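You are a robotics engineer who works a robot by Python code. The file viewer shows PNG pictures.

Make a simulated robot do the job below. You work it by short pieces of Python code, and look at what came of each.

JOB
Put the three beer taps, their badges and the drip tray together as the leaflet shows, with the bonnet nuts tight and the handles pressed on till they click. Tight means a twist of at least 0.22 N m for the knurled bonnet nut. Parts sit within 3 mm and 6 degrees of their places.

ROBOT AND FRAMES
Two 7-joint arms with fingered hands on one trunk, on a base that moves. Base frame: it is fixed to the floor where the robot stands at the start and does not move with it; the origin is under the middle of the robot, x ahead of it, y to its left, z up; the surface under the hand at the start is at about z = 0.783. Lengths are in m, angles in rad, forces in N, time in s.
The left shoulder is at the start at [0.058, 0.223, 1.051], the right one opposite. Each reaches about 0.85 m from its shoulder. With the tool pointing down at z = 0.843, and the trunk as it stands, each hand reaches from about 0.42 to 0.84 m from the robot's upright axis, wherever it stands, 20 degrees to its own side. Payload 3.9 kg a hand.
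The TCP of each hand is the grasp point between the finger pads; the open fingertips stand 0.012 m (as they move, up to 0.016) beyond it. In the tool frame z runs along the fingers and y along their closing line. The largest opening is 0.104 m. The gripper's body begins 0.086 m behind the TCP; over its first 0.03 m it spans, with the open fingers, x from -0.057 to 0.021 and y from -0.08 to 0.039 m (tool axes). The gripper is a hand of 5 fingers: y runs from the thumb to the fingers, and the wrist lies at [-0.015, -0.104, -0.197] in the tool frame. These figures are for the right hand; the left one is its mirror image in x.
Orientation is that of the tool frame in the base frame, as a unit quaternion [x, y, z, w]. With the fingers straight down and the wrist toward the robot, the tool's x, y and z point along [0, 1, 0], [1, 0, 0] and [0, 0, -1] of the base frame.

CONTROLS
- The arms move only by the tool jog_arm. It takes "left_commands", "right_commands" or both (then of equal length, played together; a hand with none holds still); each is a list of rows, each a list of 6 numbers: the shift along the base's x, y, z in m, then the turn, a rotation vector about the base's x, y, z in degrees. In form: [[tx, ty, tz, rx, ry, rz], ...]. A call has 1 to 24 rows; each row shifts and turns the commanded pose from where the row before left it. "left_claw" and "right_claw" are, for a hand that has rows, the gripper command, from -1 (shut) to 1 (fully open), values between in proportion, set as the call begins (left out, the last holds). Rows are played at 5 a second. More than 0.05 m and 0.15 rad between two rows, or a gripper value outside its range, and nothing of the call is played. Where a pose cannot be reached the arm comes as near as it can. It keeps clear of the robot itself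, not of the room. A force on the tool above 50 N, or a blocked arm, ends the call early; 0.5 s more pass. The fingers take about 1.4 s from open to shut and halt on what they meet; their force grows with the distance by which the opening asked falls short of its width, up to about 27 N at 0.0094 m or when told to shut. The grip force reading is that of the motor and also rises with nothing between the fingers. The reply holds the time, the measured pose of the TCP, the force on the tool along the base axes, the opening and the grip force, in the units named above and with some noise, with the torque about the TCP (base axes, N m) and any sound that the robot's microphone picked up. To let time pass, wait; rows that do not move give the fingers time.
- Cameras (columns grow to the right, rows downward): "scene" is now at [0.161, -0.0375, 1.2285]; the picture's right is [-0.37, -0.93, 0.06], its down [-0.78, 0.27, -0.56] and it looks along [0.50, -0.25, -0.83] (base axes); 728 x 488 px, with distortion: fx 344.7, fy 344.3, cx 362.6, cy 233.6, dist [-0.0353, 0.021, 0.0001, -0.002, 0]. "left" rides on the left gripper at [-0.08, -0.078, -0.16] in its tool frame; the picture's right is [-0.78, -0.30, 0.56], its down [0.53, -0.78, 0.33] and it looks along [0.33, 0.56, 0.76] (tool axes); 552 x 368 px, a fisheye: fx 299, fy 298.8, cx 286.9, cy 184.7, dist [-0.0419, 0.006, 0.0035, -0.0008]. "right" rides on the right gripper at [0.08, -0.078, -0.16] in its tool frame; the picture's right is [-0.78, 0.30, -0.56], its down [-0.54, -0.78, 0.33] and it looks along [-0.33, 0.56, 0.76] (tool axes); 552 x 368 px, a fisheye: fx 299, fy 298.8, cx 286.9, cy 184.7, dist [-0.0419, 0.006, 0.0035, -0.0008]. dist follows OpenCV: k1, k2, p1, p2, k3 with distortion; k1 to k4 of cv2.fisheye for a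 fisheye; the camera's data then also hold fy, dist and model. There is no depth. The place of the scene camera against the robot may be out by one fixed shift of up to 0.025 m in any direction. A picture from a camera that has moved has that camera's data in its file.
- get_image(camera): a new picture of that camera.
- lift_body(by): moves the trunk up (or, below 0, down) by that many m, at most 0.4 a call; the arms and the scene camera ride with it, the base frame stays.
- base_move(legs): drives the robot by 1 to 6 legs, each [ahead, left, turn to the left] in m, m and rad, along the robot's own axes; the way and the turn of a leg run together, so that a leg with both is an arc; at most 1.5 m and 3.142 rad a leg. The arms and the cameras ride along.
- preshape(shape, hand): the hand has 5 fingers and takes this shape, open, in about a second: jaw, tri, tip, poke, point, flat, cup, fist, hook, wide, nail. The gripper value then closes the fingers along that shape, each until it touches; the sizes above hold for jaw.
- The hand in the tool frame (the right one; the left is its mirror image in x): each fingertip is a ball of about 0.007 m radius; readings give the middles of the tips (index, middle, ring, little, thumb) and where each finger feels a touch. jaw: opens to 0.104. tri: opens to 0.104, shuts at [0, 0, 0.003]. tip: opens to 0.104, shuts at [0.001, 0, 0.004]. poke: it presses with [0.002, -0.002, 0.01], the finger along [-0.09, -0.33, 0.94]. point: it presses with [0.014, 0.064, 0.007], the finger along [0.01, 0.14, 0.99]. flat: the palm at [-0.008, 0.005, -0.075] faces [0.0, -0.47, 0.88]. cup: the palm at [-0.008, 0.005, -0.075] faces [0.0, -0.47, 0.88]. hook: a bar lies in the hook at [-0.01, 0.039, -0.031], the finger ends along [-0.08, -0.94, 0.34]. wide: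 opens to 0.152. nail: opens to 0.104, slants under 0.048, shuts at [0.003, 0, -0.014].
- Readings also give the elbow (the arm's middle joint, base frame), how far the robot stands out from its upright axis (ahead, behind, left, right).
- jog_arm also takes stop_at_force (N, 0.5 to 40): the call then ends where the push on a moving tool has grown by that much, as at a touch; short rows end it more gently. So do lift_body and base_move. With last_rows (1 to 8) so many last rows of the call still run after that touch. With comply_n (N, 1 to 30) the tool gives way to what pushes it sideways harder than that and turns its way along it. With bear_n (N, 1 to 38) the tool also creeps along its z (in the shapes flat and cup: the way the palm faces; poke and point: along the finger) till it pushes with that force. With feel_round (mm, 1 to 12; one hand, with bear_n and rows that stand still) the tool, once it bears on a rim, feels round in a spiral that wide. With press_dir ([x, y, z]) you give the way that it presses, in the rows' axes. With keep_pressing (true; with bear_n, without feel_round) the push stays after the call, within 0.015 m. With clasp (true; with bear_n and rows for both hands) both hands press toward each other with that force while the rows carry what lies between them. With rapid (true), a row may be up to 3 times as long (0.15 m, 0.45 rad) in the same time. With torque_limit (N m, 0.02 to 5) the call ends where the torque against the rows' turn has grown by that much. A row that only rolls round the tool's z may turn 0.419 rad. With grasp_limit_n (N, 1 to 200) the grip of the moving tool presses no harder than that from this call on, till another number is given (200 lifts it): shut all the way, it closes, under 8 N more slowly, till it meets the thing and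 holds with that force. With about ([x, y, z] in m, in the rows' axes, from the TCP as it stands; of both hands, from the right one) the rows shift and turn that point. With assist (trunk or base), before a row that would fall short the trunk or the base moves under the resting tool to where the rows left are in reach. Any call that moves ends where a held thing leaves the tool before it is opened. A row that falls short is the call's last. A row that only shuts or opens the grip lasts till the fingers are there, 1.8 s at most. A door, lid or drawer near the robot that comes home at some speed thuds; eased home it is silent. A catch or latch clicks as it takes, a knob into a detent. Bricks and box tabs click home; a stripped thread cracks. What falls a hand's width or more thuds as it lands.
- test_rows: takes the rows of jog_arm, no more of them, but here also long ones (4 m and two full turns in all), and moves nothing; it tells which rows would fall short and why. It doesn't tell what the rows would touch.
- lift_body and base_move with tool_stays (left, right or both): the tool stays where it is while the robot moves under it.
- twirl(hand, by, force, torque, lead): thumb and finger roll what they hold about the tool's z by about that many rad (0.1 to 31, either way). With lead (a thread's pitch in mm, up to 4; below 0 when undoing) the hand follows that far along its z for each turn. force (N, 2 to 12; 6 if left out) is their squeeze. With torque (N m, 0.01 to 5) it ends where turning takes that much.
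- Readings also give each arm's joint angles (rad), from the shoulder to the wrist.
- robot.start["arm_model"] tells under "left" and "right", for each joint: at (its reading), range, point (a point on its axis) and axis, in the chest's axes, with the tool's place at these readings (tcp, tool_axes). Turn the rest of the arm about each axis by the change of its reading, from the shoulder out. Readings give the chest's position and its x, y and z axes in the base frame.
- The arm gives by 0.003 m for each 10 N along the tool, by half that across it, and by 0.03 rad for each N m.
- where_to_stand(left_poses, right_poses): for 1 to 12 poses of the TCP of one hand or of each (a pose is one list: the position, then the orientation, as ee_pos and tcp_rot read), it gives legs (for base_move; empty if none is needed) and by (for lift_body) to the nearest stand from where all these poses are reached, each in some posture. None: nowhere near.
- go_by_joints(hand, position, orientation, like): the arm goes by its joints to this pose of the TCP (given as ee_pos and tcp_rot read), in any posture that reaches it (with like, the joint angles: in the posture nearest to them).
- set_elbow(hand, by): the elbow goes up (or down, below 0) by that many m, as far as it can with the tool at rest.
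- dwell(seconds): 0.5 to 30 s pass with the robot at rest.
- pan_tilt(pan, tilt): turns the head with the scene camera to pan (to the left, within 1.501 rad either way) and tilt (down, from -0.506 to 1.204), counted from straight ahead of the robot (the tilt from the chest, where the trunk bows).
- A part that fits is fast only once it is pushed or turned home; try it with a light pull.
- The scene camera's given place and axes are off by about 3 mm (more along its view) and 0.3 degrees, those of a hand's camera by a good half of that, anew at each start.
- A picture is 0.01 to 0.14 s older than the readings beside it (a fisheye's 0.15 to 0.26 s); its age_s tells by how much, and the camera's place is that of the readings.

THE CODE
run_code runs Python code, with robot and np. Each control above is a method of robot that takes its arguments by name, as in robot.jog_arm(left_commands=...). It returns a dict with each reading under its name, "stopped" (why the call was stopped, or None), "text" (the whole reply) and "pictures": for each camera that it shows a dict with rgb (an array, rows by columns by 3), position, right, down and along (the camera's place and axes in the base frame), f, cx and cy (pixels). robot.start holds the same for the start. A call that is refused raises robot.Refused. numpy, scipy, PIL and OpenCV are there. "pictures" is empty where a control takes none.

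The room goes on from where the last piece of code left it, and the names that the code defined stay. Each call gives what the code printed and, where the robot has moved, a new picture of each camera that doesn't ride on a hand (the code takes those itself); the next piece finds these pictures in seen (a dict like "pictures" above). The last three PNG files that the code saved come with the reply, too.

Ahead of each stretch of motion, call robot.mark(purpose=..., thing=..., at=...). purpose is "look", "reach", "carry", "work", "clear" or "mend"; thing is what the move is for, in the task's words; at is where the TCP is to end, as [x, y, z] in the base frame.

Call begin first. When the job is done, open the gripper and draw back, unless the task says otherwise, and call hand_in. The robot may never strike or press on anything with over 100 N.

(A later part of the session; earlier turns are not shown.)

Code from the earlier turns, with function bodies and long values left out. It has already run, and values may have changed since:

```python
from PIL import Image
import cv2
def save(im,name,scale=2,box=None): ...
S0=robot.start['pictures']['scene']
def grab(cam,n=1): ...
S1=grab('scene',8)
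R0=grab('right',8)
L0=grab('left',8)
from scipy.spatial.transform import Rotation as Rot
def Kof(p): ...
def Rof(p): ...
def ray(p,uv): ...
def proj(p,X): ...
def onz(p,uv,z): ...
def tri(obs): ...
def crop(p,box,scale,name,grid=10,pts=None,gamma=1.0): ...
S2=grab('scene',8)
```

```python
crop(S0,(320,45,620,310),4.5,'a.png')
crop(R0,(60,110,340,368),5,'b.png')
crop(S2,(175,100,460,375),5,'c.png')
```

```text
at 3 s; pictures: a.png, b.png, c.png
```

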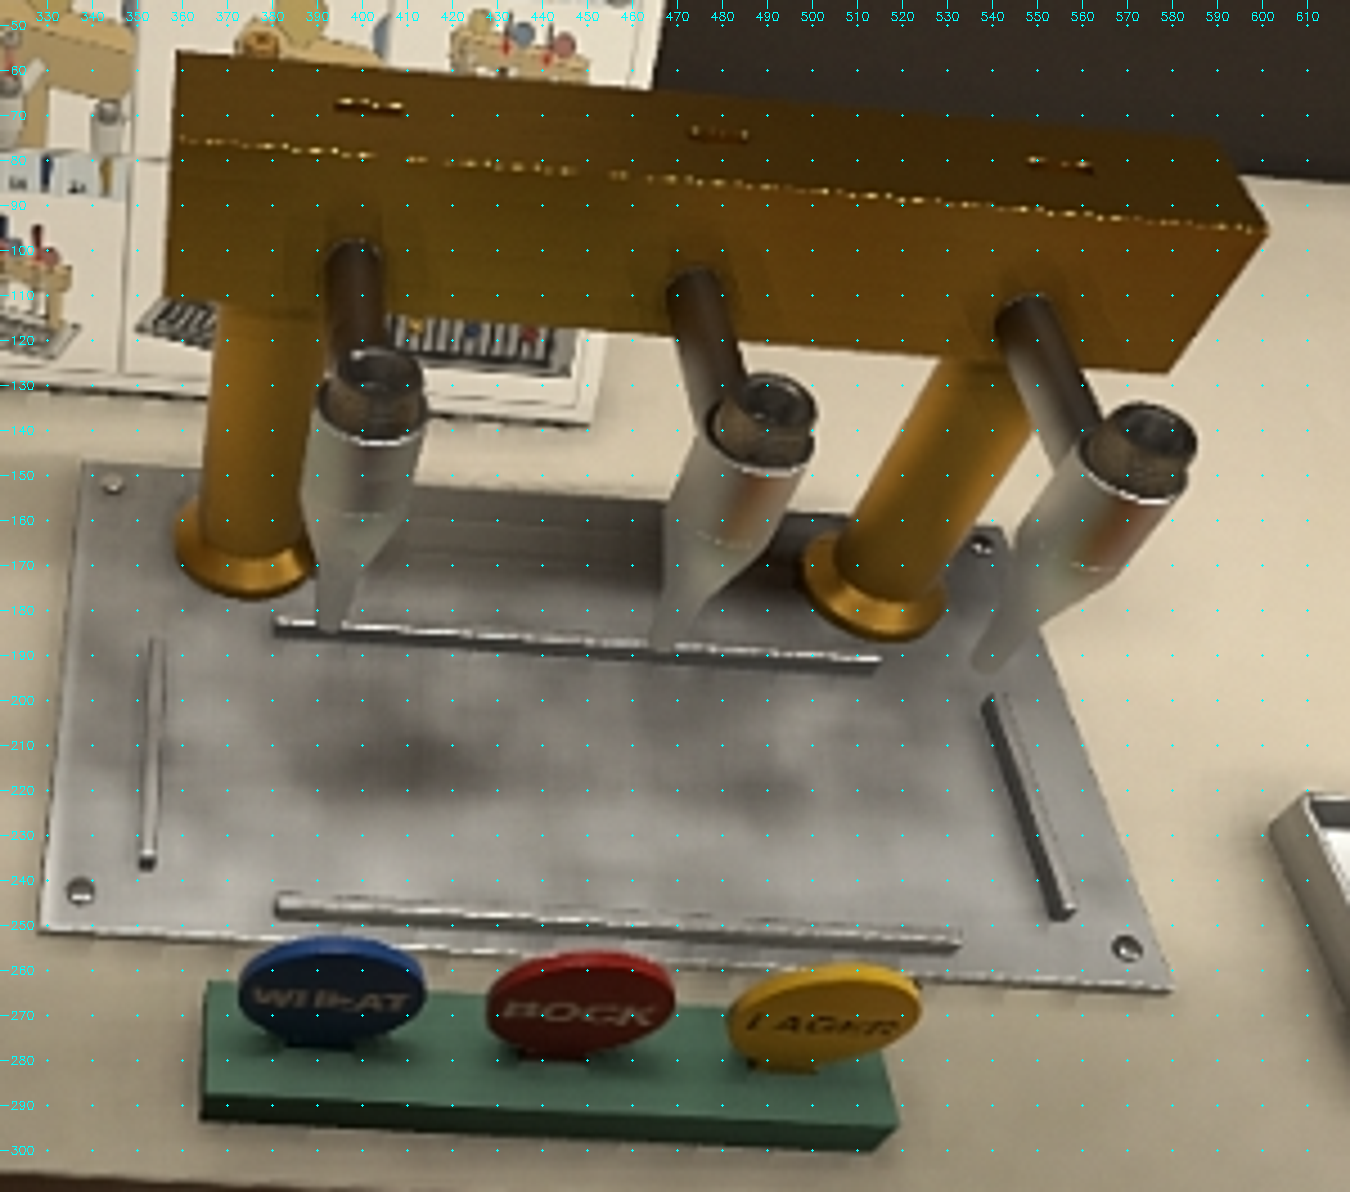

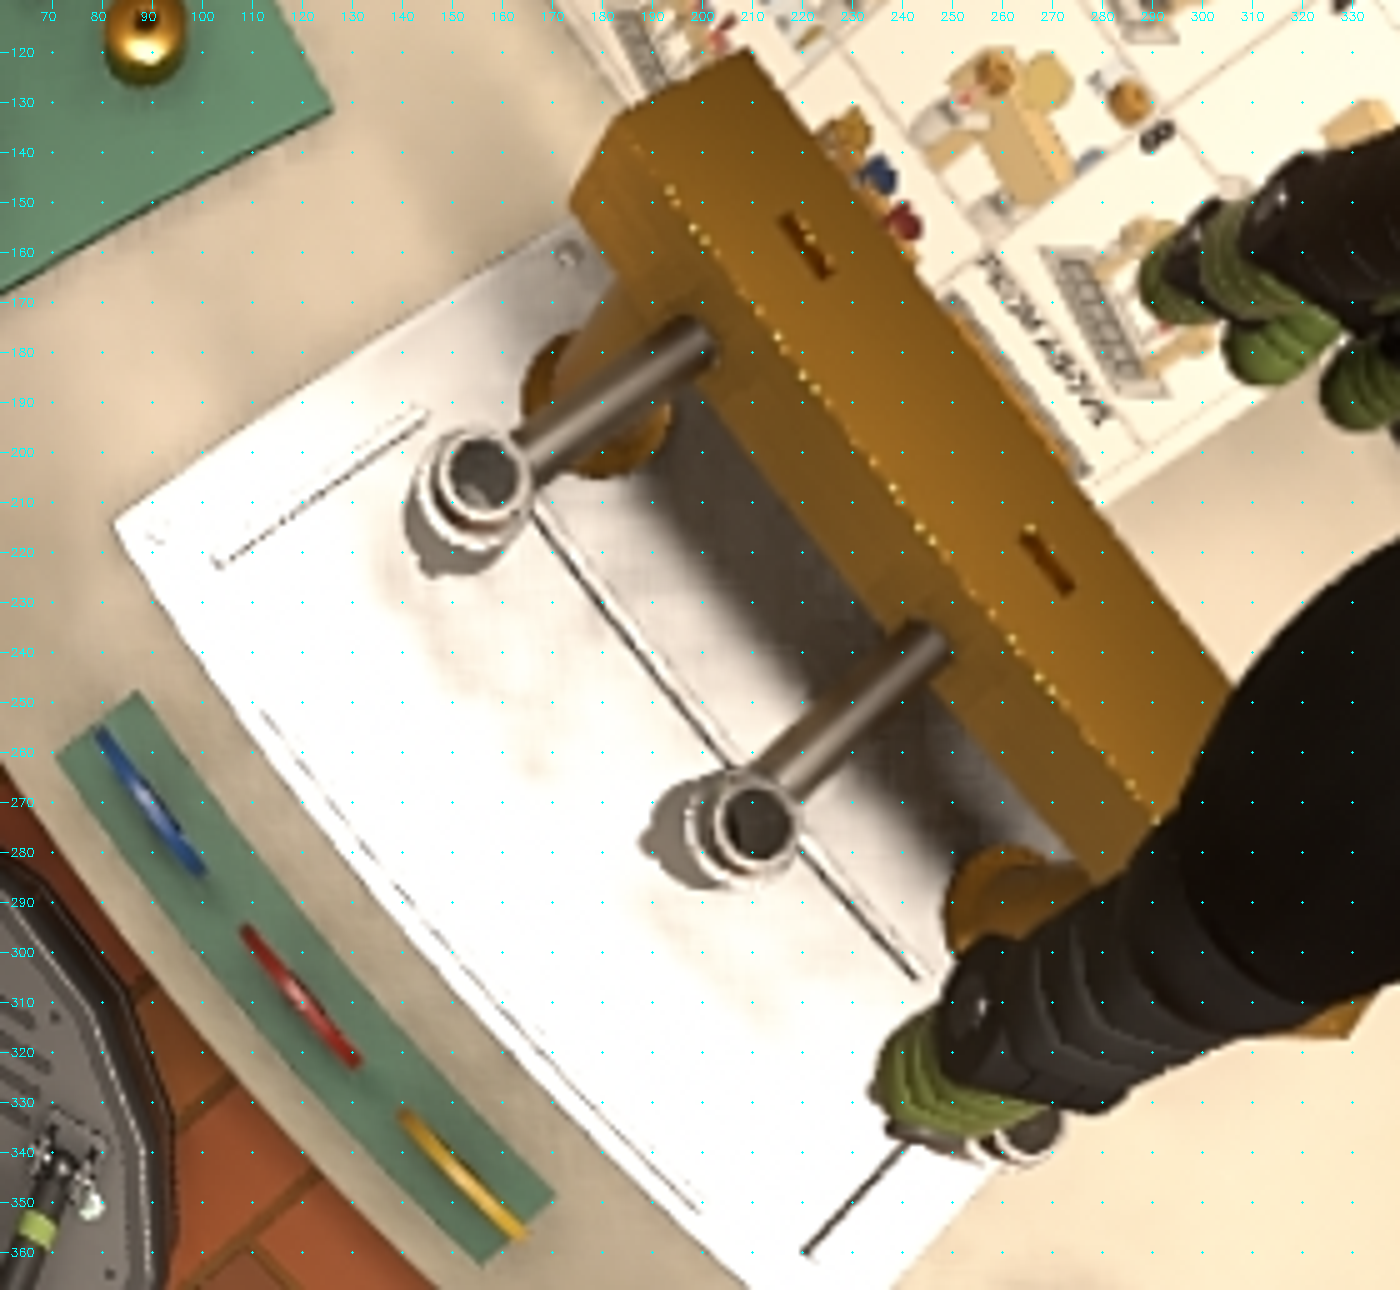

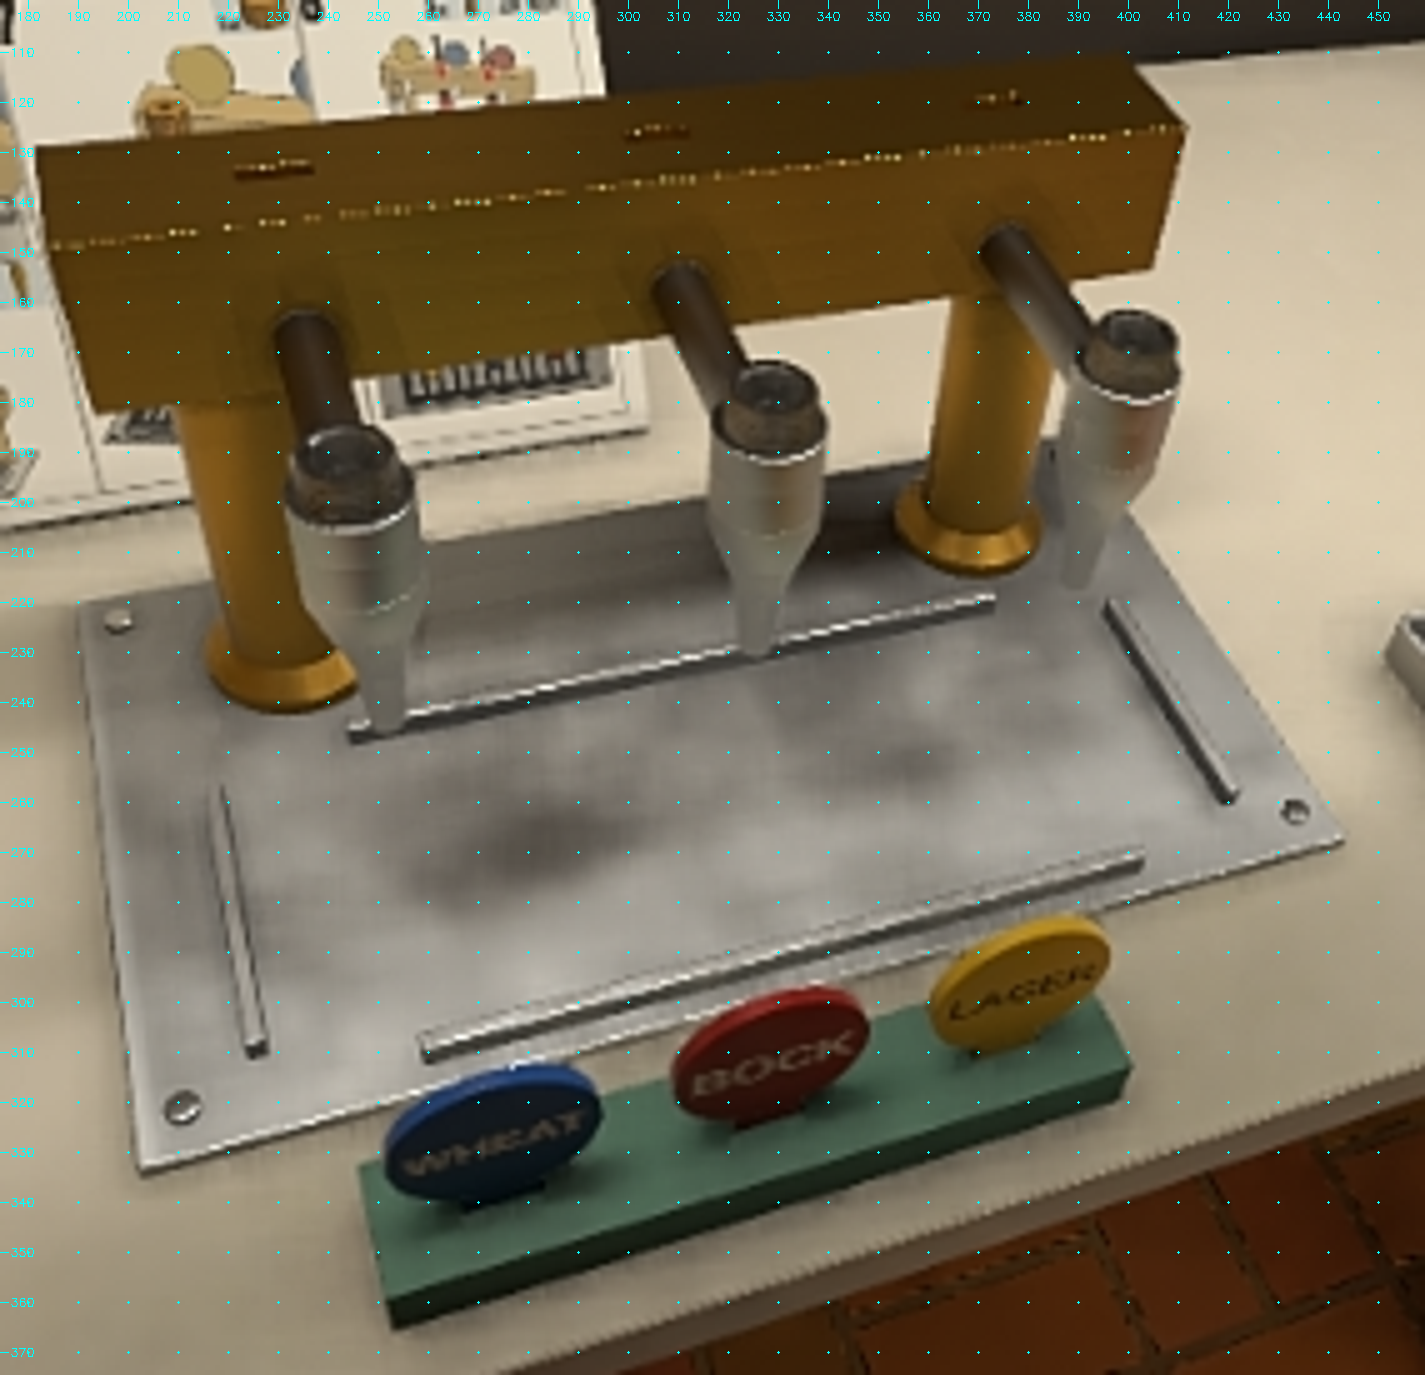

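```python
from scipy.optimize import least_squares
IM={'S0':S0,'S1':S1,'S2':S2,'L0':L0,'R0':R0}
for k in IM: IM[k]['cam']={'S':'scene','L':'left','R':'right'}[k[0]]; IM[k]['head']=0.0
OBS={}
def add(im,box,sc,d):
    for k,(x,y) in d.items(): OBS[(im,k)]=np.array([box[0]+x/sc-0.5,box[1]+y/sc-0.5])
add('S0',(10,105),5,dict(wA=(722,403),wB=(991,376),wC=(878,716),nA=(635,510),nB=(1135,380),nC=(1053,630),st1=(840,197),st2=(752,366),st3=(650,560),mBR=(1372,320),mFR=(1238,845),mFL=(190,750)))
add('L0',(275,185),7,dict(wA=(531,417),wB=(838,302),wC=(876,852),nA=(519,636),nB=(1050,309),nC=(1069,737),st1=(633,200),st2=(636,510),st3=(628,831),mBR=(1283,47),mFR=(1330,937)))
add('R0',(0,5),7,dict(wA=(446,472),wB=(588,633),wC=(209,853),nA=(287,515),nB=(625,763),nC=(327,924),st1=(602,407),st2=(383,497),st3=(162,605),mBR=(886,886),mFR=(270,1240),mFL=(12,450)))
add('S0',(320,45),4.5,dict(sl1=(370,106),sl2=(720,134),sl3=(1061,165),t1=(377,375),t2=(772,401),t3=(1153,431),scFL=(81,891),scFR=(1127,947),scBL=(113,484),pFL=(39,932),pFR=(1172,990)))
add('R0',(60,110),5,dict(sl1=(807,246),sl2=(1047,563),t1=(485,473),t2=(757,822),scFL=(157,533),scBL=(569,255),pFL=(112,524)))
add('S2',(175,100),5,dict(sl1=(274,170),sl2=(658,132),sl3=(998,98),t1=(346,455),t2=(774,386),t3=(1138,333),scFL=(182,1107),scFR=(1295,811),scBL=(118,620),pFL=(139,1171),pFR=(1343,841)))
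add('L0',(0,0),2,dict(scFL=(1056,541),scBL=(1013,306),pFL=(1044,560)))
CAL={'scene':np.zeros(9),'left':np.zeros(9),'right':np.zeros(9)}
def corr(p,c=None):
    c=CAL[p['cam']] if c is None else c
    q=dict(p); R=Rof(p); R2=R@Rot.from_rotvec(c[3:6]).as_matrix()
    q['position']=p['position']+R@c[:3]+Rot.from_euler('z',p['head']).apply(c[6:9])
    q['right'],q['down'],q['along']=R2.T
    return q
def bundle(extra=None,verbose=True):
    names=sorted({k for (_,k) in OBS if sum(1 for (i,kk) in OBS if kk==k)>=2})
    X0=np.array([tri([(corr(IM[i]),uv) for (i,kk),uv in OBS.items() if kk==k])[0] for k in names])
    cams=['scene','left','right']
    sig={'scene':np.r_[.003,.003,.004,[np.radians(.3)]*3,[.012]*3],'left':np.r_[.0018,.0018,.0025,[np.radians(.18)]*3,[1e-5]*3]}; sig['right']=sig['left']
    ims=sorted({i for (i,_) in OBS})
    def f(x):
        C={c:x[9*i:9*i+9] for i,c in enumerate(cams)}; X=x[27:].reshape(-1,3); res=[]
        for i in ims:
            q=corr(IM[i],C[IM[i]['cam']]); ks=[k for (ii,k) in OBS if ii==i and k in names]
            if not ks: continue
            res.append(((proj(q,X[[names.index(k) for k in ks]]).reshape(-1,2)-np.array([OBS[(i,k)] for k in ks]))/0.4).ravel())
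        for c in cams: res.append(C[c]/sig[c])
        if extra: res.append(np.array(extra(dict(zip(names,X)))))
        return np.concatenate(res)
    s=least_squares(f,np.r_[np.concatenate([CAL[c] for c in cams]),X0.ravel()],loss='soft_l1',x_scale=0.001)
    for i,c in enumerate(cams): CAL[c]=s.x[9*i:9*i+9]
    P=dict(zip(names,s.x[27:].reshape(-1,3)))
    if verbose:
        print('cost',s.cost,len(s.fun))
        for c in cams: print(c,CAL[c][:3]*1000,np.degrees(CAL[c][3:6]),CAL[c][6:]*1000)
        for k in names: print(k,P[k],{i:np.round(proj(corr(IM[i]),P[k])-uv,1).tolist() for (i,kk),uv in OBS.items() if kk==k})
    return P
def ex(P):
    return [(P['t1'][2]-P['t2'][2])/.0003,(P['t3'][2]-P['t2'][2])/.0003,(P['sl1'][2]-P['sl2'][2])/.0003,(P['sl3'][2]-P['sl2'][2])/.0003,(P['scFL'][2]-P['scFR'][2])/.0003,(P['scFL'][2]-P['scBL'][2])/.0003,(P['pFL'][2]-P['pFR'][2])/.0003,(P['mBR'][2]-P['mFR'][2])/.0003,(P['mFL'][2]-P['mFR'][2])/.0003]
P=bundle(ex)
for a,b in [('t1','t3'),('sl1','sl3'),('scFL','scFR'),('mFL','mFR')]:
    d=P[a]-P[b]; print(a,b,np.linalg.norm(d),np.arctan2(d[1],d[0])-np.pi/2)
```

```text
cost 19.598888724611427 170
scene [ 0.6509  0.8033 -6.5756] [ 0.1041  0.1015 -0.2412] [10.0543 12.4283  5.2007]
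left [-0.3667  0.5178  0.1392] [-0.0436 -0.0315 -0.0142] [-0.  0. -0.]
right [0.5931 0.3954 0.7203] [-0.0038  0.1097 -0.0149] [ 0. -0. -0.]
mBR [ 0.6095 -0.0814  0.7956] {'S0': [-0.0, -0.1], 'L0': [-0.0, 0.3], 'R0': [0.3, 0.0]}
mFL [0.5477 0.2727 0.7956] {'S0': [-0.0, 0.1], 'R0': [0.2, 0.1]}
mFR [0.4214 0.0053 0.7956] {'S0': [-0.2, -0.1], 'L0': [0.2, -0.3], 'R0': [-0.5, 0.2]}
nA [0.5767 0.1466 0.8196] {'S0': [-0.0, -0.1], 'L0': [-0.2, -0.1], 'R0': [-0.2, 0.7]}
nB [ 0.5808 -0.0008  0.8209] {'S0': [0.1, 0.2], 'L0': [0.2, -0.2], 'R0': [-0.2, -0.5]}
nC [0.4928 0.0383 0.8199] {'S0': [-0.0, 0.2], 'L0': [0.2, -0.0], 'R0': [-0.0, -0.3]}
pFL [ 0.4251 -0.102   0.7921] {'S0': [0.2, -0.4], 'R0': [-0.2, -0.2], 'S2': [0.5, 0.0], 'L0': [-1.0, 0.2]}
pFR [ 0.2718 -0.4651  0.7921] {'S0': [-0.4, 0.1], 'S2': [0.4, -0.2]}
scBL [ 0.6139 -0.1958  0.798 ] {'S0': [-0.1, 0.0], 'R0': [-0.0, -0.2], 'S2': [0.2, 0.0], 'L0': [0.0, -0.0]}
scFL [ 0.4317 -0.1189  0.798 ] {'S0': [0.1, 0.0], 'R0': [-0.1, -0.7], 'S2': [0.0, 0.2], 'L0': [0.3, -0.1]}
scFR [ 0.2898 -0.4564  0.798 ] {'S0': [0.0, -0.0], 'S2': [-0.0, 0.0]}
sl1 [ 0.5589 -0.2541  0.9832] {'S0': [-0.2, 0.1], 'R0': [-0.0, 0.3], 'S2': [0.0, -0.3]}
sl2 [ 0.5166 -0.3544  0.9832] {'S0': [-0.1, 0.3], 'R0': [0.0, -0.1], 'S2': [0.1, -0.1]}
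sl3 [ 0.4743 -0.4559  0.9832] {'S0': [0.5, -0.2], 'S2': [-0.7, 0.4]}
st1 [0.6403 0.0671 0.865 ] {'S0': [0.2, 0.0], 'L0': [-0.1, 0.1], 'R0': [0.0, -0.1]}
st2 [0.5784 0.0968 0.8631] {'S0': [0.1, -0.1], 'L0': [-0.3, 0.1], 'R0': [0.1, 0.3]}
st3 [0.5154 0.1258 0.863 ] {'S0': [0.1, -0.0], 'L0': [-0.1, 0.1], 'R0': [0.0, 0.0]}
t1 [ 0.459  -0.2117  0.9696] {'S0': [0.1, -0.2], 'R0': [-0.1, 0.4], 'S2': [-0.3, -0.1]}
t2 [ 0.4171 -0.3128  0.9697] {'S0': [0.0, 0.1], 'R0': [0.4, -0.0], 'S2': [-0.2, 0.4]}
t3 [ 0.3747 -0.4139  0.9697] {'S0': [0.1, -0.1], 'S2': [-0.1, 0.1]}
wA [0.6296 0.1263 0.8037] {'S0': [-0.2, -0.0], 'L0': [0.1, 0.0], 'R0': [0.1, 0.1]}
wB [0.6143 0.0442 0.8043] {'S0': [-0.2, -0.0], 'L0': [0.1, 0.0], 'R0': [0.2, 0.1]}
wC [0.4911 0.0917 0.8043] {'S0': [-0.0, -0.0], 'L0': [0.0, 0.0], 'R0': [0.0, 0.0]}
t1 t3 0.21910418022694914 -0.3946705134504651
sl1 sl3 0.21877379447203657 -0.3967537124481457
scFL scFR 0.3661629532108689 -0.3978738530386703
mFL mFR 0.2957385898735418 -0.4409607154687849
at 3 s; pictures: none, as the robot has not moved
```

```python
TH=-0.397
RT=Rot.from_euler('z',TH).as_matrix(); OT=np.array([0.4171,-0.3128,0])
def toT(X): return (np.array(X,float)-OT)@RT
def toB(X): return np.array(X,float)@RT.T+OT
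for k in P: print(k,toT(P[k]))
print('robot',toT([0,0,0]))
s0=corr(S0); s2=corr(S2); s1=corr(S1); l0=corr(L0); r0=corr(R0)
print('table',toT(onz(s0,[[8,290],[727,328],[165,50],[672,90]],0.79)))
crop(S0,(590,200,728,310),8,'a.png')
crop(S1,(165,230,290,345),9,'b.png',gamma=0.6)
crop(L0,(300,50,400,210),7,'c.png',gamma=0.6)
```

```text
mBR [0.0879 0.2878 0.7956]
mFL [-0.106   0.5904  0.7956]
mFR [-0.119   0.295   0.7956]
nA [-0.0305  0.4853  0.8196]
nB [0.0303 0.3511 0.8209]
nC [-0.0659  0.3531  0.8199]
pFL [-0.0742  0.1975  0.7921]
pFR [-0.0751 -0.1967  0.7921]
scBL [0.1363 0.184  0.798 ]
scFL [-0.0615  0.1845  0.798 ]
scFR [-0.0618 -0.1817  0.798 ]
sl1 [0.1081 0.1089 0.9832]
sl2 [0.1079 0.0001 0.9832]
sl3 [ 0.1081 -0.1098  0.9832]
st1 [0.059  0.4367 0.865 ]
st2 [-0.0096  0.4401  0.8631]
st3 [-0.0789  0.4426  0.863 ]
t1 [-0.0005  0.1095  0.9696]
t2 [-0.      0.      0.9697]
t3 [ 0.     -0.1096  0.9697]
wA [0.0261 0.4871 0.8037]
wB [0.0438 0.4055 0.8043]
wC [-0.0882  0.4017  0.8043]
robot [-0.5056  0.1272  0.    ]
table [[-0.159   0.6163  0.79  ]
 [-0.1681 -0.3877  0.79  ]
 [ 0.4525  0.6199  0.79  ]
 [ 0.4498 -0.6235  0.79  ]]
at 3 s; pictures: a.png, b.png, c.png
```

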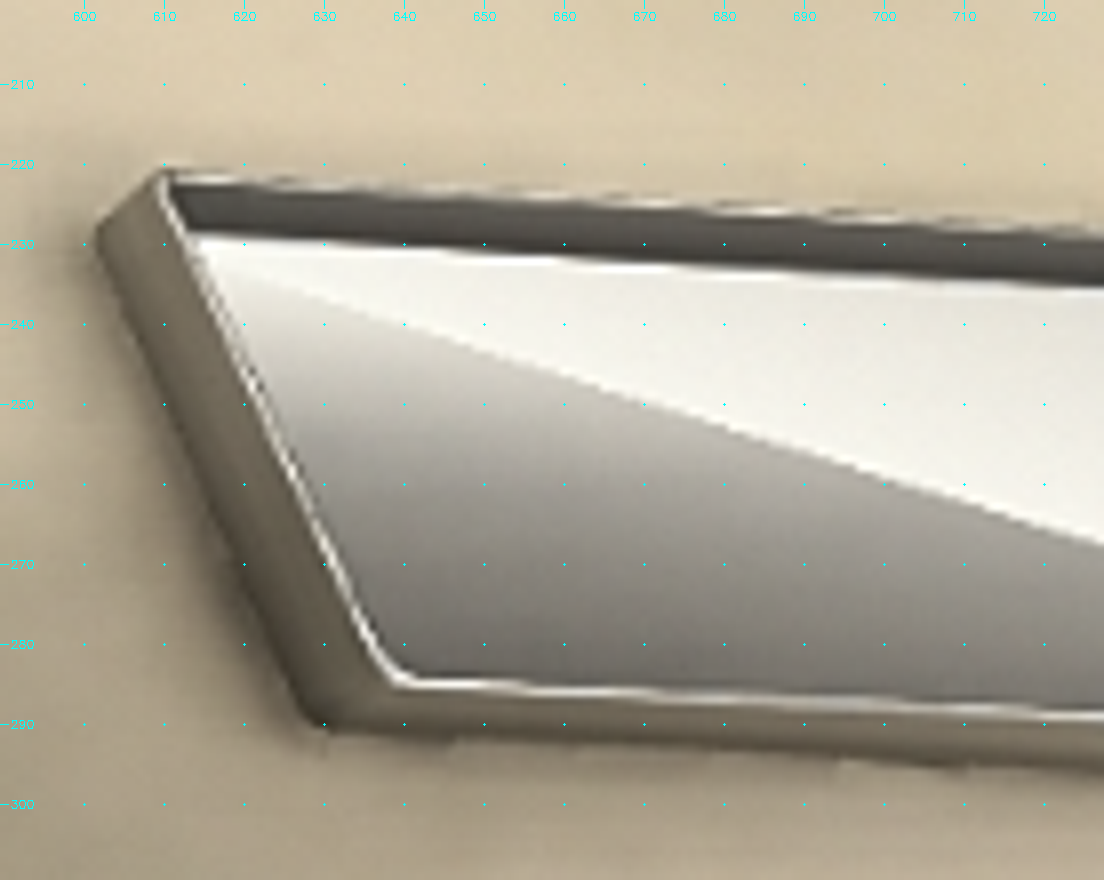

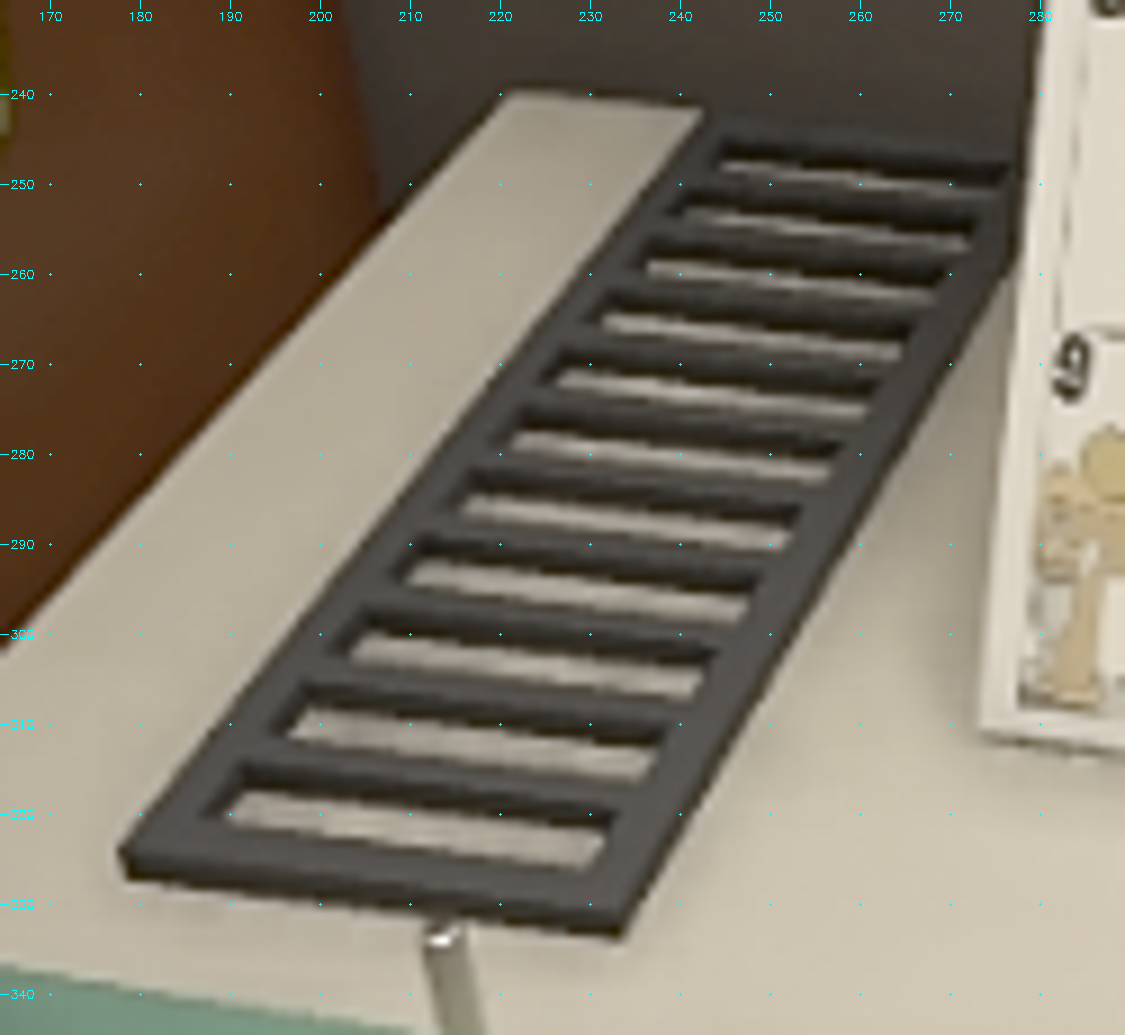

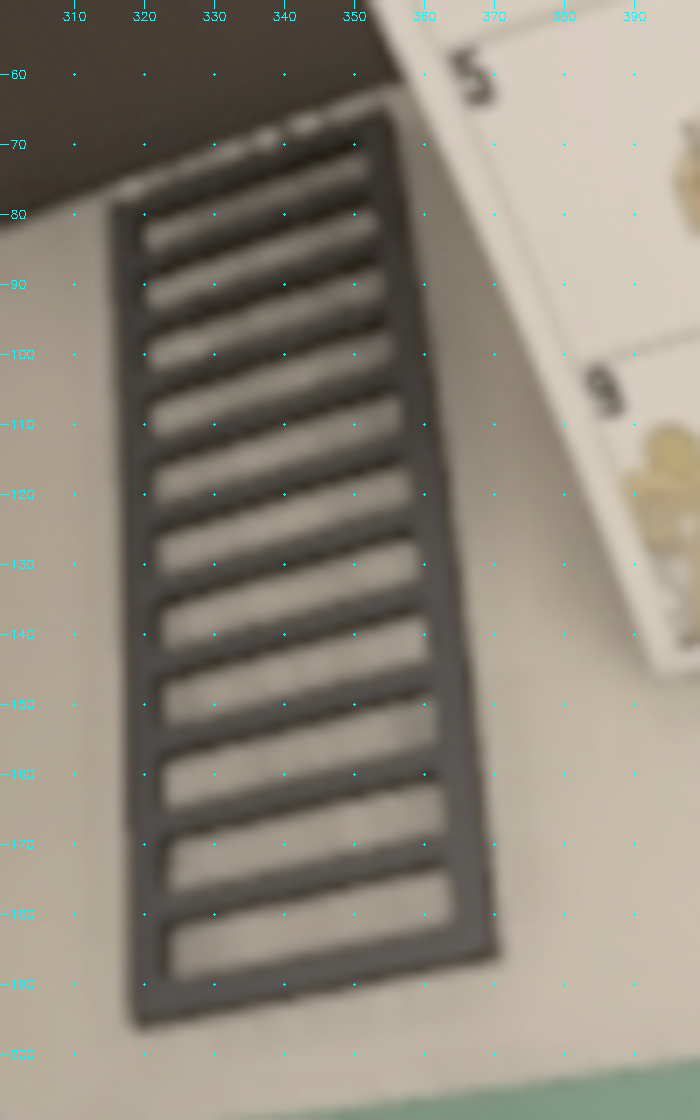

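```python
def px(box,sc,x,y): return [box[0]+x/sc-0.5,box[1]+y/sc-0.5]
ZT=0.790
b=(590,200)
print('tray bottom BL,FL',toT(onz(s0,[px(b,8,96,232),px(b,8,318,730)],ZT)))
for h in [0.016,0.02,0.024]:
    print('tray top',h,toT(onz(s0,[px(b,8,162,168),px(b,8,395,690),px(b,8,1103,222),px(b,8,1103,720)],ZT+h)))
b=(165,230)
print('grate top S1',toT(onz(s1,[px(b,9,117,848),px(b,9,625,920),px(b,9,705,108)],ZT+0.008)))
print('grate bot S1',toT(onz(s1,[px(b,9,126,879),px(b,9,622,940)],ZT)))
b=(300,50)
print('grate L0',toT(onz(l0,[px(b,7,130,1025),px(b,7,500,955),px(b,7,110,200),px(b,7,392,102)],ZT+0.008)))
# rails
b=(320,45)
rl=dict(backL=(274,620),backR=(882,660),frontL=(274,893),frontR=(962,932),leftB=(157,638),leftF=(147,856),rightB=(997,693),rightF=(1066,907))
for k,v in rl.items(): print(k,toT(onz(s0,px(b,4.5,*v),0.799)))
# spout tips
for k,v,t in [('1',(331,630),0.1095),('2',(667,648),0),('3',(985,668),-0.1095)]:
    d=ray(s0,px(b,4.5,*v)); o=toT(s0['position']); d=d@RT
    print('spout',k,o+d*(-0.006-o[0])/d[0])
# crossbar
for v in [(176,52),(176,137),(1268,232),(1215,140)]: print('bar top',toT(onz(s0,px(b,4.5,*v),0.9832)))
for v in [(165,297),(1168,372)]:
    d=ray(s0,px(b,4.5,*v))@RT; o=toT(s0['position']); print('bar bot',o+d*(0.083-o[0])/d[0])
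# badges
for nm,a,c in [('blue',(333,936),(150,801)),('red',(585,950),(301,996)),('yel',(835,963),(461,1175))]:
    X,e=tri([(s0,px(b,4.5,a[0],a[1]+6)),(r0,px((60,110),5,*c))]); print(nm,toT(X),e)
X,e=tri([(s0,px(b,4.5,203,1093)),(r0,px((60,110),5,56,755))]);print('holder FL',toT(X),e)
X,e=tri([(s0,px(b,4.5,897,1126)),(r0,px((60,110),5,481,1265))]);print('holder FR',toT(X),e)
X,e=tri([(s0,px(b,4.5,205,982)),(r0,px((60,110),5,137,690))]);print('holder BL',toT(X),e)
# leaflet
print('leaflet bottom',toT(onz(s1,[[273.5,312],[479,334]],ZT)))
X,e=tri([(s1,[493.5,184.5]),(r0,[367,126])]);print('leaflet TR',toT(X),e)
# handles
for nm,a,c,d in [('blue',(420,80),(135,225),(505,85)),('yel',(280,245),(115,518),(295,160))]:
    X,e=tri([(s0,px((10,105),5,*a)),(l0,px((275,185),7,*c)),(r0,px((0,5),7,*d))]); print(nm,toT(X),e)
X,e=tri([(s0,px((10,105),5,125,440)),(r0,px((0,5),7,80,248))]); print('red',toT(X),e)
for nm,a,c,d in [('spA',(475,661),(410,827),(130,543)),('spB',(588,711),(555,882),(118,656)),('spC',(962,463),(857,458),(480,693))]:
    X,e=tri([(s0,px((10,105),5,*a)),(l0,px((275,185),7,*c)),(r0,px((0,5),7,*d))]); print(nm,toT(X),e)
print('wall-floor', toT(onz(s0,[[182,405],[158,487]],0)))
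```

```text
tray bottom BL,FL [[ 0.0003 -0.2636  0.79  ]
 [-0.1158 -0.2633  0.79  ]]
tray top 0.016 [[ 0.006  -0.2698  0.806 ]
 [-0.1149 -0.2669  0.806 ]
 [ 0.0063 -0.48    0.806 ]
 [-0.1137 -0.406   0.806 ]]
tray top 0.02 [[ 0.0028 -0.2658  0.81  ]
 [-0.117  -0.2628  0.81  ]
 [ 0.0031 -0.474   0.81  ]
 [-0.1158 -0.4006  0.81  ]]
tray top 0.024 [[-0.0004 -0.2617  0.814 ]
 [-0.1191 -0.2588  0.814 ]
 [-0.0002 -0.468   0.814 ]
 [-0.1179 -0.3953  0.814 ]]
grate top S1 [[0.1311 0.5544 0.798 ]
 [0.1283 0.4422 0.798 ]
 [0.4432 0.5552 0.798 ]]
grate bot S1 [[0.1303 0.5537 0.79  ]
 [0.1301 0.4448 0.79  ]]
grate L0 [[0.131  0.5545 0.798 ]
 [0.1294 0.444  0.798 ]
 [0.4418 0.5534 0.798 ]
 [0.4395 0.4433 0.798 ]]
backL [0.0658 0.1185 0.799 ]
backR [ 0.0652 -0.1221  0.799 ]
frontL [-0.0588  0.1196  0.799 ]
frontR [-0.0599 -0.1214  0.799 ]
leftB [0.053  0.1631 0.799 ]
leftF [-0.0465  0.1631  0.799 ]
rightB [ 0.0518 -0.1655  0.799 ]
rightF [-0.0471 -0.1632  0.799 ]
spout 1 [-0.006   0.109   0.8734]
spout 2 [-0.006   0.0001  0.8749]
spout 3 [-0.006  -0.1063  0.8752]
bar top [0.1304 0.1682 0.9832]
bar top [0.0834 0.1669 0.9832]
bar top [ 0.08   -0.1656  0.9832]
bar top [ 0.1297 -0.1673  0.9832]
bar bot [0.083  0.1674 0.9283]
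bar bot [ 0.083  -0.168   0.9287]
blue [-0.1183  0.1081  0.8656] [array([1.9, 0.9]), array([-0.5, -1.8])]
red [-0.1185  0.0363  0.8659] [array([1.6, 0.6]), array([-0.4, -1.4])]
yel [-0.1195 -0.0348  0.8682] [array([0.8, 0.3]), array([-0.2, -0.6])]
holder FL [-0.1385  0.1425  0.8079] [array([0.3, 0.1]), array([-0.1, -0.3])]
holder FR [-0.1393 -0.0756  0.808 ] [array([0.5, 0.2]), array([-0.1, -0.4])]
holder BL [-0.1005  0.1426  0.8091] [array([0.3, 0.1]), array([-0.1, -0.3])]
leaflet bottom [[ 0.2002  0.3909  0.79  ]
 [ 0.2016 -0.0254  0.79  ]]
leaflet TR [0.2615 0.013  1.0909] [array([-5.4, -6.2]), array([-1.6,  9.3])]
blue [0.0622 0.546  0.8985] [array([-0.7, -0.7]), array([-0.3, -0.4]), array([-0.3,  0.8])]
yel [-0.0054  0.5516  0.8961] [array([ 0.4, -0.2]), array([-0.5, -0.4]), array([-0.4,  0.5])]
red [-0.0734  0.5566  0.8944] [array([-0.3, -0.1]), array([0. , 0.2])]
spA [-0.0771  0.5205  0.8041] [array([-0.2,  0.2]), array([0.3, 0.2]), array([ 0.2, -0.3])]
spB [-0.0922  0.4815  0.8049] [array([0.2, 0.2]), array([0. , 0.4]), array([ 0.3, -0.4])]
spC [0.0053 0.4032 0.8058] [array([ 0.1, -0. ]), array([-0.1,  0. ]), array([-0.,  0.])]
wall-floor [[-0.1963  0.6655  0.    ]
 [-0.4069  0.6667  0.    ]]
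at 3 s; pictures: none, as the robot has not moved
```

```python
AM=robot.start['arm_model']
def fk(hand,q,full=False):
    m=AM[hand]; R=np.eye(3); t=np.zeros(3); pts=[]; axs=[]
    for i in range(7):
        p=np.array(m['point'][i]); a=np.array(m['axis'][i]); a=a/np.linalg.norm(a)
        pts.append(R@p+t); axs.append(R@a)
        Ri=Rot.from_rotvec(a*(q[i]-m['at'][i])).as_matrix()
        t=R@(p-Ri@p)+t; R=R@Ri
    pos=R@np.array(m['tcp'])+t; Rt=R@np.array(m['tool_axes']).T
    return (pos,Rt,np.array(pts),np.array(axs)) if full else (pos,Rt)
R_DOWN=np.array([[0,1,0],[1,0,0],[0,0,-1.]]).T
def RTool(yaw=0,pitch=0,roll=0):
    "tool orientation in the T frame; yaw about z; pitch>0 leans the wrist toward the robot; roll>0 leans it to the right"
    return Rot.from_euler('z',yaw,degrees=True).as_matrix()@Rot.from_euler('y',-pitch,degrees=True).as_matrix()@Rot.from_euler('x',roll,degrees=True).as_matrix()@R_DOWN
def ik(hand,pos,Rt,q0=None):
    m=AM[hand]; rg=np.array(m['range']); mid=rg.mean(1); half=(rg[:,1]-rg[:,0])/2
    q0=np.clip(np.array(m['at'] if q0 is None else q0),rg[:,0]+1e-3,rg[:,1]-1e-3)
    def f(q):
        p,R=fk(hand,q); return np.r_[(p-pos)*1000,Rot.from_matrix(R@Rt.T).as_rotvec()*300,((q-mid)/half)**3*0.7]
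    s=least_squares(f,q0,bounds=(rg[:,0],rg[:,1]),max_nfev=60)
    return s.x,np.linalg.norm(s.fun[:6]),np.min(np.minimum(s.x-rg[:,0],rg[:,1]-s.x))
def evalst(u,v,lift,poses,pitch=0.169):
    Rc=Rot.from_euler('y',pitch).as_matrix(); c=np.array([u+0.022,v,1.056+lift])
    out=[]
    for nm,h,p,R in poses:
        q,e,mg=ik(h,Rc.T@(np.array(p)-c),Rc.T@R)
        el=Rc@fk(h,q,True)[2][3]+c
        out.append('%s e%.0f m%.2f ev%.2f'%(nm,e,mg,el[1]))
    return out
print(fk('left',AM['left']['at']))
print(np.array(robot.start['chest axes']).T@np.array(AM['left']['tcp'])+robot.start['chest position'],np.array(robot.start['chest axes'])@np.array(AM['left']['tcp'])+robot.start['chest position'])
```

```text
(array([0.4991, 0.0696, 0.1562]), array([[ 0.0001,  0.9856,  0.1691],
       [ 1.    ,  0.0001, -0.0012],
       [-0.0012,  0.1691, -0.9856]]))
[0.5382 0.0686 1.126 ] [0.4856 0.0689 1.2939]
at 3 s; pictures: none, as the robot has not moved
```

```python
poses=[('tray','right',[-0.058,-0.47,0.805],RTool(0)),('tray2','right',[0.003,-0.17,0.81],RTool(0)),
('badge','right',[-0.119,0.108,0.85],RTool(20)),('slot1','right',[0.108,0.11,1.03],RTool(0)),('slot3','right',[0.108,-0.11,1.03],RTool(0)),
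('grate','left',[0.15,0.5,0.797],RTool(0)),('grate2','left',[0.0,0.18,0.82],RTool(-90)),
('spA','left',[-0.077,0.52,0.8],RTool(0)),('nC','left',[-0.066,0.353,0.81],RTool(-20)),('t1','left',[0,0.11,0.98],RTool(-30)),('t3','left',[0,-0.11,0.98],RTool(-30)),('t3h','left',[0,-0.11,1.14],RTool(-30)),('t3y0','left',[0,-0.11,0.98],RTool(0))]
for u,v,l in [(-0.5,0.03,0.0),(-0.5,0.03,0.1),(-0.56,0.03,0.0),(-0.56,0.03,0.1),(-0.56,0.08,0.1),(-0.5,0.03,0.18)]:
    print(u,v,l,evalst(u,v,l,poses))
def qB(R): return Rot.from_matrix(RT@R).as_quat()
def pB(p,R): return np.r_[toB(p),qB(R)].tolist()
r=robot.where_to_stand(left_poses=[pB(p,R) for n,h,p,R in poses if h=='left'],right_poses=[pB(p,R) for n,h,p,R in poses if h=='right'])
print(r['text'])
```

```text
-0.5 0.03 0.0 ['tray e0 m0.17 ev-0.51', 'tray2 e0 m0.39 ev-0.45', 'badge e0 m0.38 ev-0.22', 'slot1 e0 m0.39 ev-0.17', 'slot3 e0 m0.63 ev-0.36', 'grate e0 m0.00 ev0.52', 'grate2 e116 m0.00 ev0.43', 'spA e0 m0.24 ev0.58', 'nC e0 m0.31 ev0.58', 't1 e0 m0.57 ev0.45', 't3 e0 m0.46 ev0.25', 't3h e0 m0.38 ev0.23', 't3y0 e0 m0.31 ev0.20']
-0.5 0.03 0.1 ['tray e0 m0.33 ev-0.52', 'tray2 e0 m0.30 ev-0.44', 'badge e0 m0.43 ev-0.20', 'slot1 e0 m0.42 ev-0.18', 'slot3 e0 m0.75 ev-0.37', 'grate e4 m0.00 ev0.51', 'grate2 e93 m0.00 ev0.43', 'spA e0 m0.48 ev0.58', 'nC e0 m0.41 ev0.58', 't1 e0 m0.48 ev0.46', 't3 e0 m0.46 ev0.25', 't3h e0 m0.44 ev0.25', 't3y0 e0 m0.30 ev0.20']
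-0.56 0.03 0.0 ['tray e0 m0.10 ev-0.52', 'tray2 e0 m0.62 ev-0.43', 'badge e0 m0.54 ev-0.24', 'slot1 e0 m0.24 ev-0.12', 'slot3 e0 m0.65 ev-0.32', 'grate e23 m0.00 ev0.49', 'grate2 e137 m0.00 ev0.42', 'spA e0 m0.17 ev0.58', 'nC e0 m0.25 ev0.57', 't1 e0 m0.48 ev0.43', 't3 e0 m0.41 ev0.24', 't3h e0 m0.28 ev0.20', 't3y0 e0 m0.27 ev0.19']
-0.56 0.03 0.1 ['tray e0 m0.15 ev-0.51', 'tray2 e0 m0.41 ev-0.42', 'badge e0 m0.48 ev-0.23', 'slot1 e0 m0.32 ev-0.14', 'slot3 e0 m0.79 ev-0.34', 'grate e29 m0.00 ev0.47', 'grate2 e67 m0.00 ev0.39', 'spA e0 m0.28 ev0.58', 'nC e0 m0.37 ev0.56', 't1 e0 m0.58 ev0.44', 't3 e0 m0.43 ev0.24', 't3h e0 m0.38 ev0.23', 't3y0 e0 m0.28 ev0.19']
-0.56 0.08 0.1 ['tray e10 m0.00 ev-0.46', 'tray2 e0 m0.45 ev-0.40', 'badge e0 m0.43 ev-0.23', 'slot1 e0 m0.47 ev-0.15', 'slot3 e0 m0.70 ev-0.32', 'grate e9 m0.00 ev0.51', 'grate2 e53 m0.00 ev0.41', 'spA e0 m0.53 ev0.63', 'nC e0 m0.55 ev0.60', 't1 e0 m0.68 ev0.45', 't3 e0 m0.27 ev0.24', 't3h e0 m0.22 ev0.22', 't3y0 e0 m0.12 ev0.19']
-0.5 0.03 0.18 ['tray e0 m0.32 ev-0.51', 'tray2 e0 m0.12 ev-0.43', 'badge e0 m0.24 ev-0.21', 'slot1 e0 m0.43 ev-0.18', 'slot3 e0 m0.77 ev-0.37', 'grate e14 m0.00 ev0.49', 'grate2 e47 m0.00 ev0.41', 'spA e0 m0.51 ev0.58', 'nC e0 m0.38 ev0.57', 't1 e0 m0.49 ev0.46', 't3 e0 m0.45 ev0.25', 't3h e0 m0.46 ev0.25', 't3y0 e0 m0.29 ev0.20']
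legs: [[0.075, -0.075, 0.0], [0.0, 0.0, -0.524]]
by: 0.1
at 3 s; pictures: scene
```

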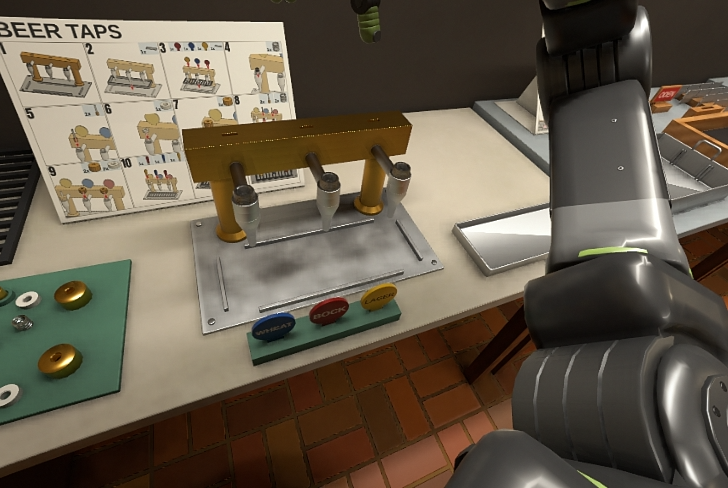

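```python
rng=np.random.default_rng(0)
def ikm(hand,pos,Rt,n=4):
    m=AM[hand]; rg=np.array(m['range']); best=None
    starts=[np.array(m['at'])]+[np.array(m['at'])+rng.normal(size=7)*0.6 for i in range(n)]
    for q0 in starts:
        q,e,mg=ik(hand,pos,Rt,q0); sc=e-mg*5
        if best is None or sc<best[0]: best=(sc,q,e,mg)
    return best[1:]
def evalst(u,v,lift,poses,pitch=0.169,hd=0,showq=False):
    Rc=Rot.from_euler('z',hd).as_matrix()@Rot.from_euler('y',pitch).as_matrix(); c=np.array([u+0.022,v,1.056+lift])
    out=[]
    for nm,h,p,R in poses:
        q,e,mg=ikm(h,Rc.T@(np.array(p)-c),Rc.T@R)
        el=Rc@fk(h,q,True)[2][3]+c
        out.append('%s e%.0f m%.2f ev%.2f'%(nm,e,mg,el[1])+(str(np.round(q,2))+str(np.round(el,2)) if showq else ''))
    return out
p2=[poses[0],poses[1],poses[5],poses[6],('grate2roll','left',[-0.03,0.1,0.82],RTool(0,30)@R_DOWN.T@RTool(-90)),('grate2far','left',[0.0,0.35,0.83],RTool(-90)),poses[10]]
for u,v,l in [(-0.47,0.05,0.1),(-0.44,0.05,0.1),(-0.47,0.05,0.05)]:
    print(u,v,l); print('\n'.join(evalst(u,v,l,p2,showq=True)))
```

```text
-0.47 0.05 0.1
tray e0 m0.31 ev-0.50[ 0.15  1.75 -0.67  1.79 -1.86  0.24 -2.69][-0.39 -0.5   1.2 ]
tray2 e0 m0.27 ev-0.44[ 1.7   0.99 -2.04  2.13 -2.59  1.03 -1.59][-0.22 -0.44  1.13]
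grate e0 m0.21 ev0.55[ 1.62  1.03 -1.91  1.23 -1.71  0.51 -2.79][-0.23  0.55  1.12]
grate2 e75 m0.00 ev0.44[ 2.08  0.57 -2.57  1.98 -1.98  0.08 -3.  ][-0.14  0.44  1.23]
grate2roll e0 m0.17 ev0.48[ 1.7   0.71 -2.08  2.14 -2.68  0.54 -2.84][-0.15  0.48  1.13]
grate2far e152 m0.00 ev0.54[ 2.02  0.96 -2.57  2.01 -2.32  0.17 -3.  ][-0.22  0.54  1.19]
t3 e0 m0.41 ev0.26[ 1.91  0.01 -1.66  1.65 -2.01  1.21 -1.9 ][-0.09  0.26  1.2 ]
-0.44 0.05 0.1
tray e0 m0.65 ev-0.49[ 0.15  1.85 -0.8   1.86 -2.21  0.11 -2.3 ][-0.37 -0.49  1.23]
tray2 e0 m0.21 ev-0.45[ 1.19  1.08 -1.49  2.23 -2.65  1.21 -1.8 ][-0.23 -0.45  1.06]
grate e0 m0.32 ev0.56[ 1.6   1.13 -1.88  1.37 -1.84  0.52 -2.68][-0.23  0.56  1.12]
grate2 e64 m0.00 ev0.45[ 2.09  0.6  -2.57  2.05 -1.99  0.11 -3.  ][-0.12  0.45  1.23]
grate2roll e0 m0.13 ev0.49[ 1.62  0.75 -2.02  2.23 -2.73  0.64 -2.84][-0.13  0.49  1.11]
grate2far e148 m0.00 ev0.54[ 2.02  1.   -2.57  2.09 -2.33  0.24 -3.  ][-0.2   0.54  1.19]
t3 e0 m0.40 ev0.25[ 1.98 -0.   -1.71  1.74 -1.99  1.2  -1.78][-0.06  0.25  1.23]
-0.47 0.05 0.05
tray e0 m0.14 ev-0.49[ 0.34  1.85 -0.77  1.85 -1.64  0.31 -2.86][-0.41 -0.49  1.18]
tray2 e0 m0.32 ev-0.45[ 1.43  1.07 -1.56  2.2  -2.46  1.22 -1.85][-0.24 -0.45  1.05]
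grate e0 m0.17 ev0.56[ 1.54  1.09 -1.61  1.3  -1.79  0.71 -2.83][-0.25  0.56  1.07]
grate2 e86 m0.00 ev0.44[ 2.22  0.58 -2.57  2.07 -1.9   0.12 -3.  ][-0.15  0.44  1.21]
grate2roll e0 m0.19 ev0.47[ 1.9   0.71 -2.14  2.21 -2.54  0.53 -2.82][-0.15  0.47  1.13]
grate2far e167 m0.00 ev0.54[ 2.18  0.96 -2.57  2.13 -2.19  0.31 -3.  ][-0.22  0.54  1.17]
t3 e0 m0.41 ev0.26[ 2.05  0.01 -1.66  1.62 -1.86  1.19 -1.94][-0.1   0.26  1.2 ]
at 3 s; pictures: none, as the robot has not moved
```

```python
p3=[('g_pick%d'%r,'left',[0.15,0.47,0.797],RTool(0,0,r)) for r in (0,15,25)]+[('g_up','left',[0.12,0.47,0.93],RTool(0,0,25)),('g_mid','left',[-0.05,0.35,0.93],RTool(-60,0,25)),('g_mid2','left',[-0.03,0.32,0.84],RTool(-90,0,25)),('g_mid3','left',[-0.15,0.14,0.84],RTool(-90,0,25)),('g_put','left',[-0.03,0.135,0.805],RTool(-90,0,25))]
for u,v,l in [(-0.48,0.02,0.1),(-0.45,0.04,0.12)]:
    print(u,v,l); print('\n'.join(evalst(u,v,l,p3,showq=True)))
```

```text
-0.48 0.02 0.1
g_pick0 e0 m0.14 ev0.51[ 1.46  1.02 -1.65  1.17 -1.76  0.6  -2.86][-0.24  0.51  1.1 ]
g_pick15 e0 m0.50 ev0.50[ 1.56  0.97 -1.81  1.29 -2.21  0.7  -2.5 ][-0.22  0.5   1.11]
g_pick25 e0 m0.43 ev0.50[ 1.56  0.93 -1.85  1.34 -2.43  0.83 -2.37][-0.21  0.5   1.11]
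g_up e0 m0.47 ev0.53[ 1.85  1.1  -1.83  1.62 -2.26  1.08 -2.54][-0.26  0.53  1.16]
g_mid e54 m0.00 ev0.57[ 2.47  1.4  -2.57  2.35 -2.28  0.69 -3.  ][-0.36  0.57  1.18]
g_mid2 e75 m0.00 ev0.55[ 2.    1.2  -2.57  1.96 -2.86 -0.09 -2.92][-0.29  0.55  1.17]
g_mid3 e0 m0.00 ev0.53[ 1.68  1.09 -2.12  2.51 -2.64  0.61 -3.  ][-0.25  0.53  1.13]
g_put e0 m0.13 ev0.47[ 1.9   0.79 -2.36  2.06 -2.57  0.25 -2.87][-0.18  0.47  1.17]
-0.45 0.04 0.12
g_pick0 e0 m0.37 ev0.54[ 1.45  1.08 -1.71  1.34 -1.95  0.55 -2.63][-0.23  0.54  1.12]
g_pick15 e0 m0.49 ev0.53[ 1.49  1.02 -1.77  1.44 -2.37  0.75 -2.34][-0.21  0.53  1.12]
g_pick25 e0 m0.31 ev0.52[ 1.49  0.97 -1.8   1.47 -2.55  0.9  -2.26][-0.2   0.52  1.12]
g_up e0 m0.50 ev0.56[ 1.73  1.15 -1.74  1.76 -2.36  1.15 -2.45][-0.24  0.56  1.17]
g_mid e0 m0.14 ev0.56[-0.05  2.05 -0.29  2.38 -2.53  0.22 -2.68][-0.34  0.56  1.31]
g_mid2 e59 m0.00 ev0.57[ 1.97  1.23 -2.57  2.08 -2.82  0.04 -3.  ][-0.27  0.57  1.18]
g_mid3 e8 m0.00 ev0.53[ 1.54  1.   -2.12  2.51 -2.86  0.69 -2.84][-0.2   0.53  1.12]
g_put e0 m0.10 ev0.49[ 1.69  0.82 -2.18  2.12 -2.65  0.41 -2.9 ][-0.16  0.49  1.15]
at 3 s; pictures: none, as the robot has not moved
```

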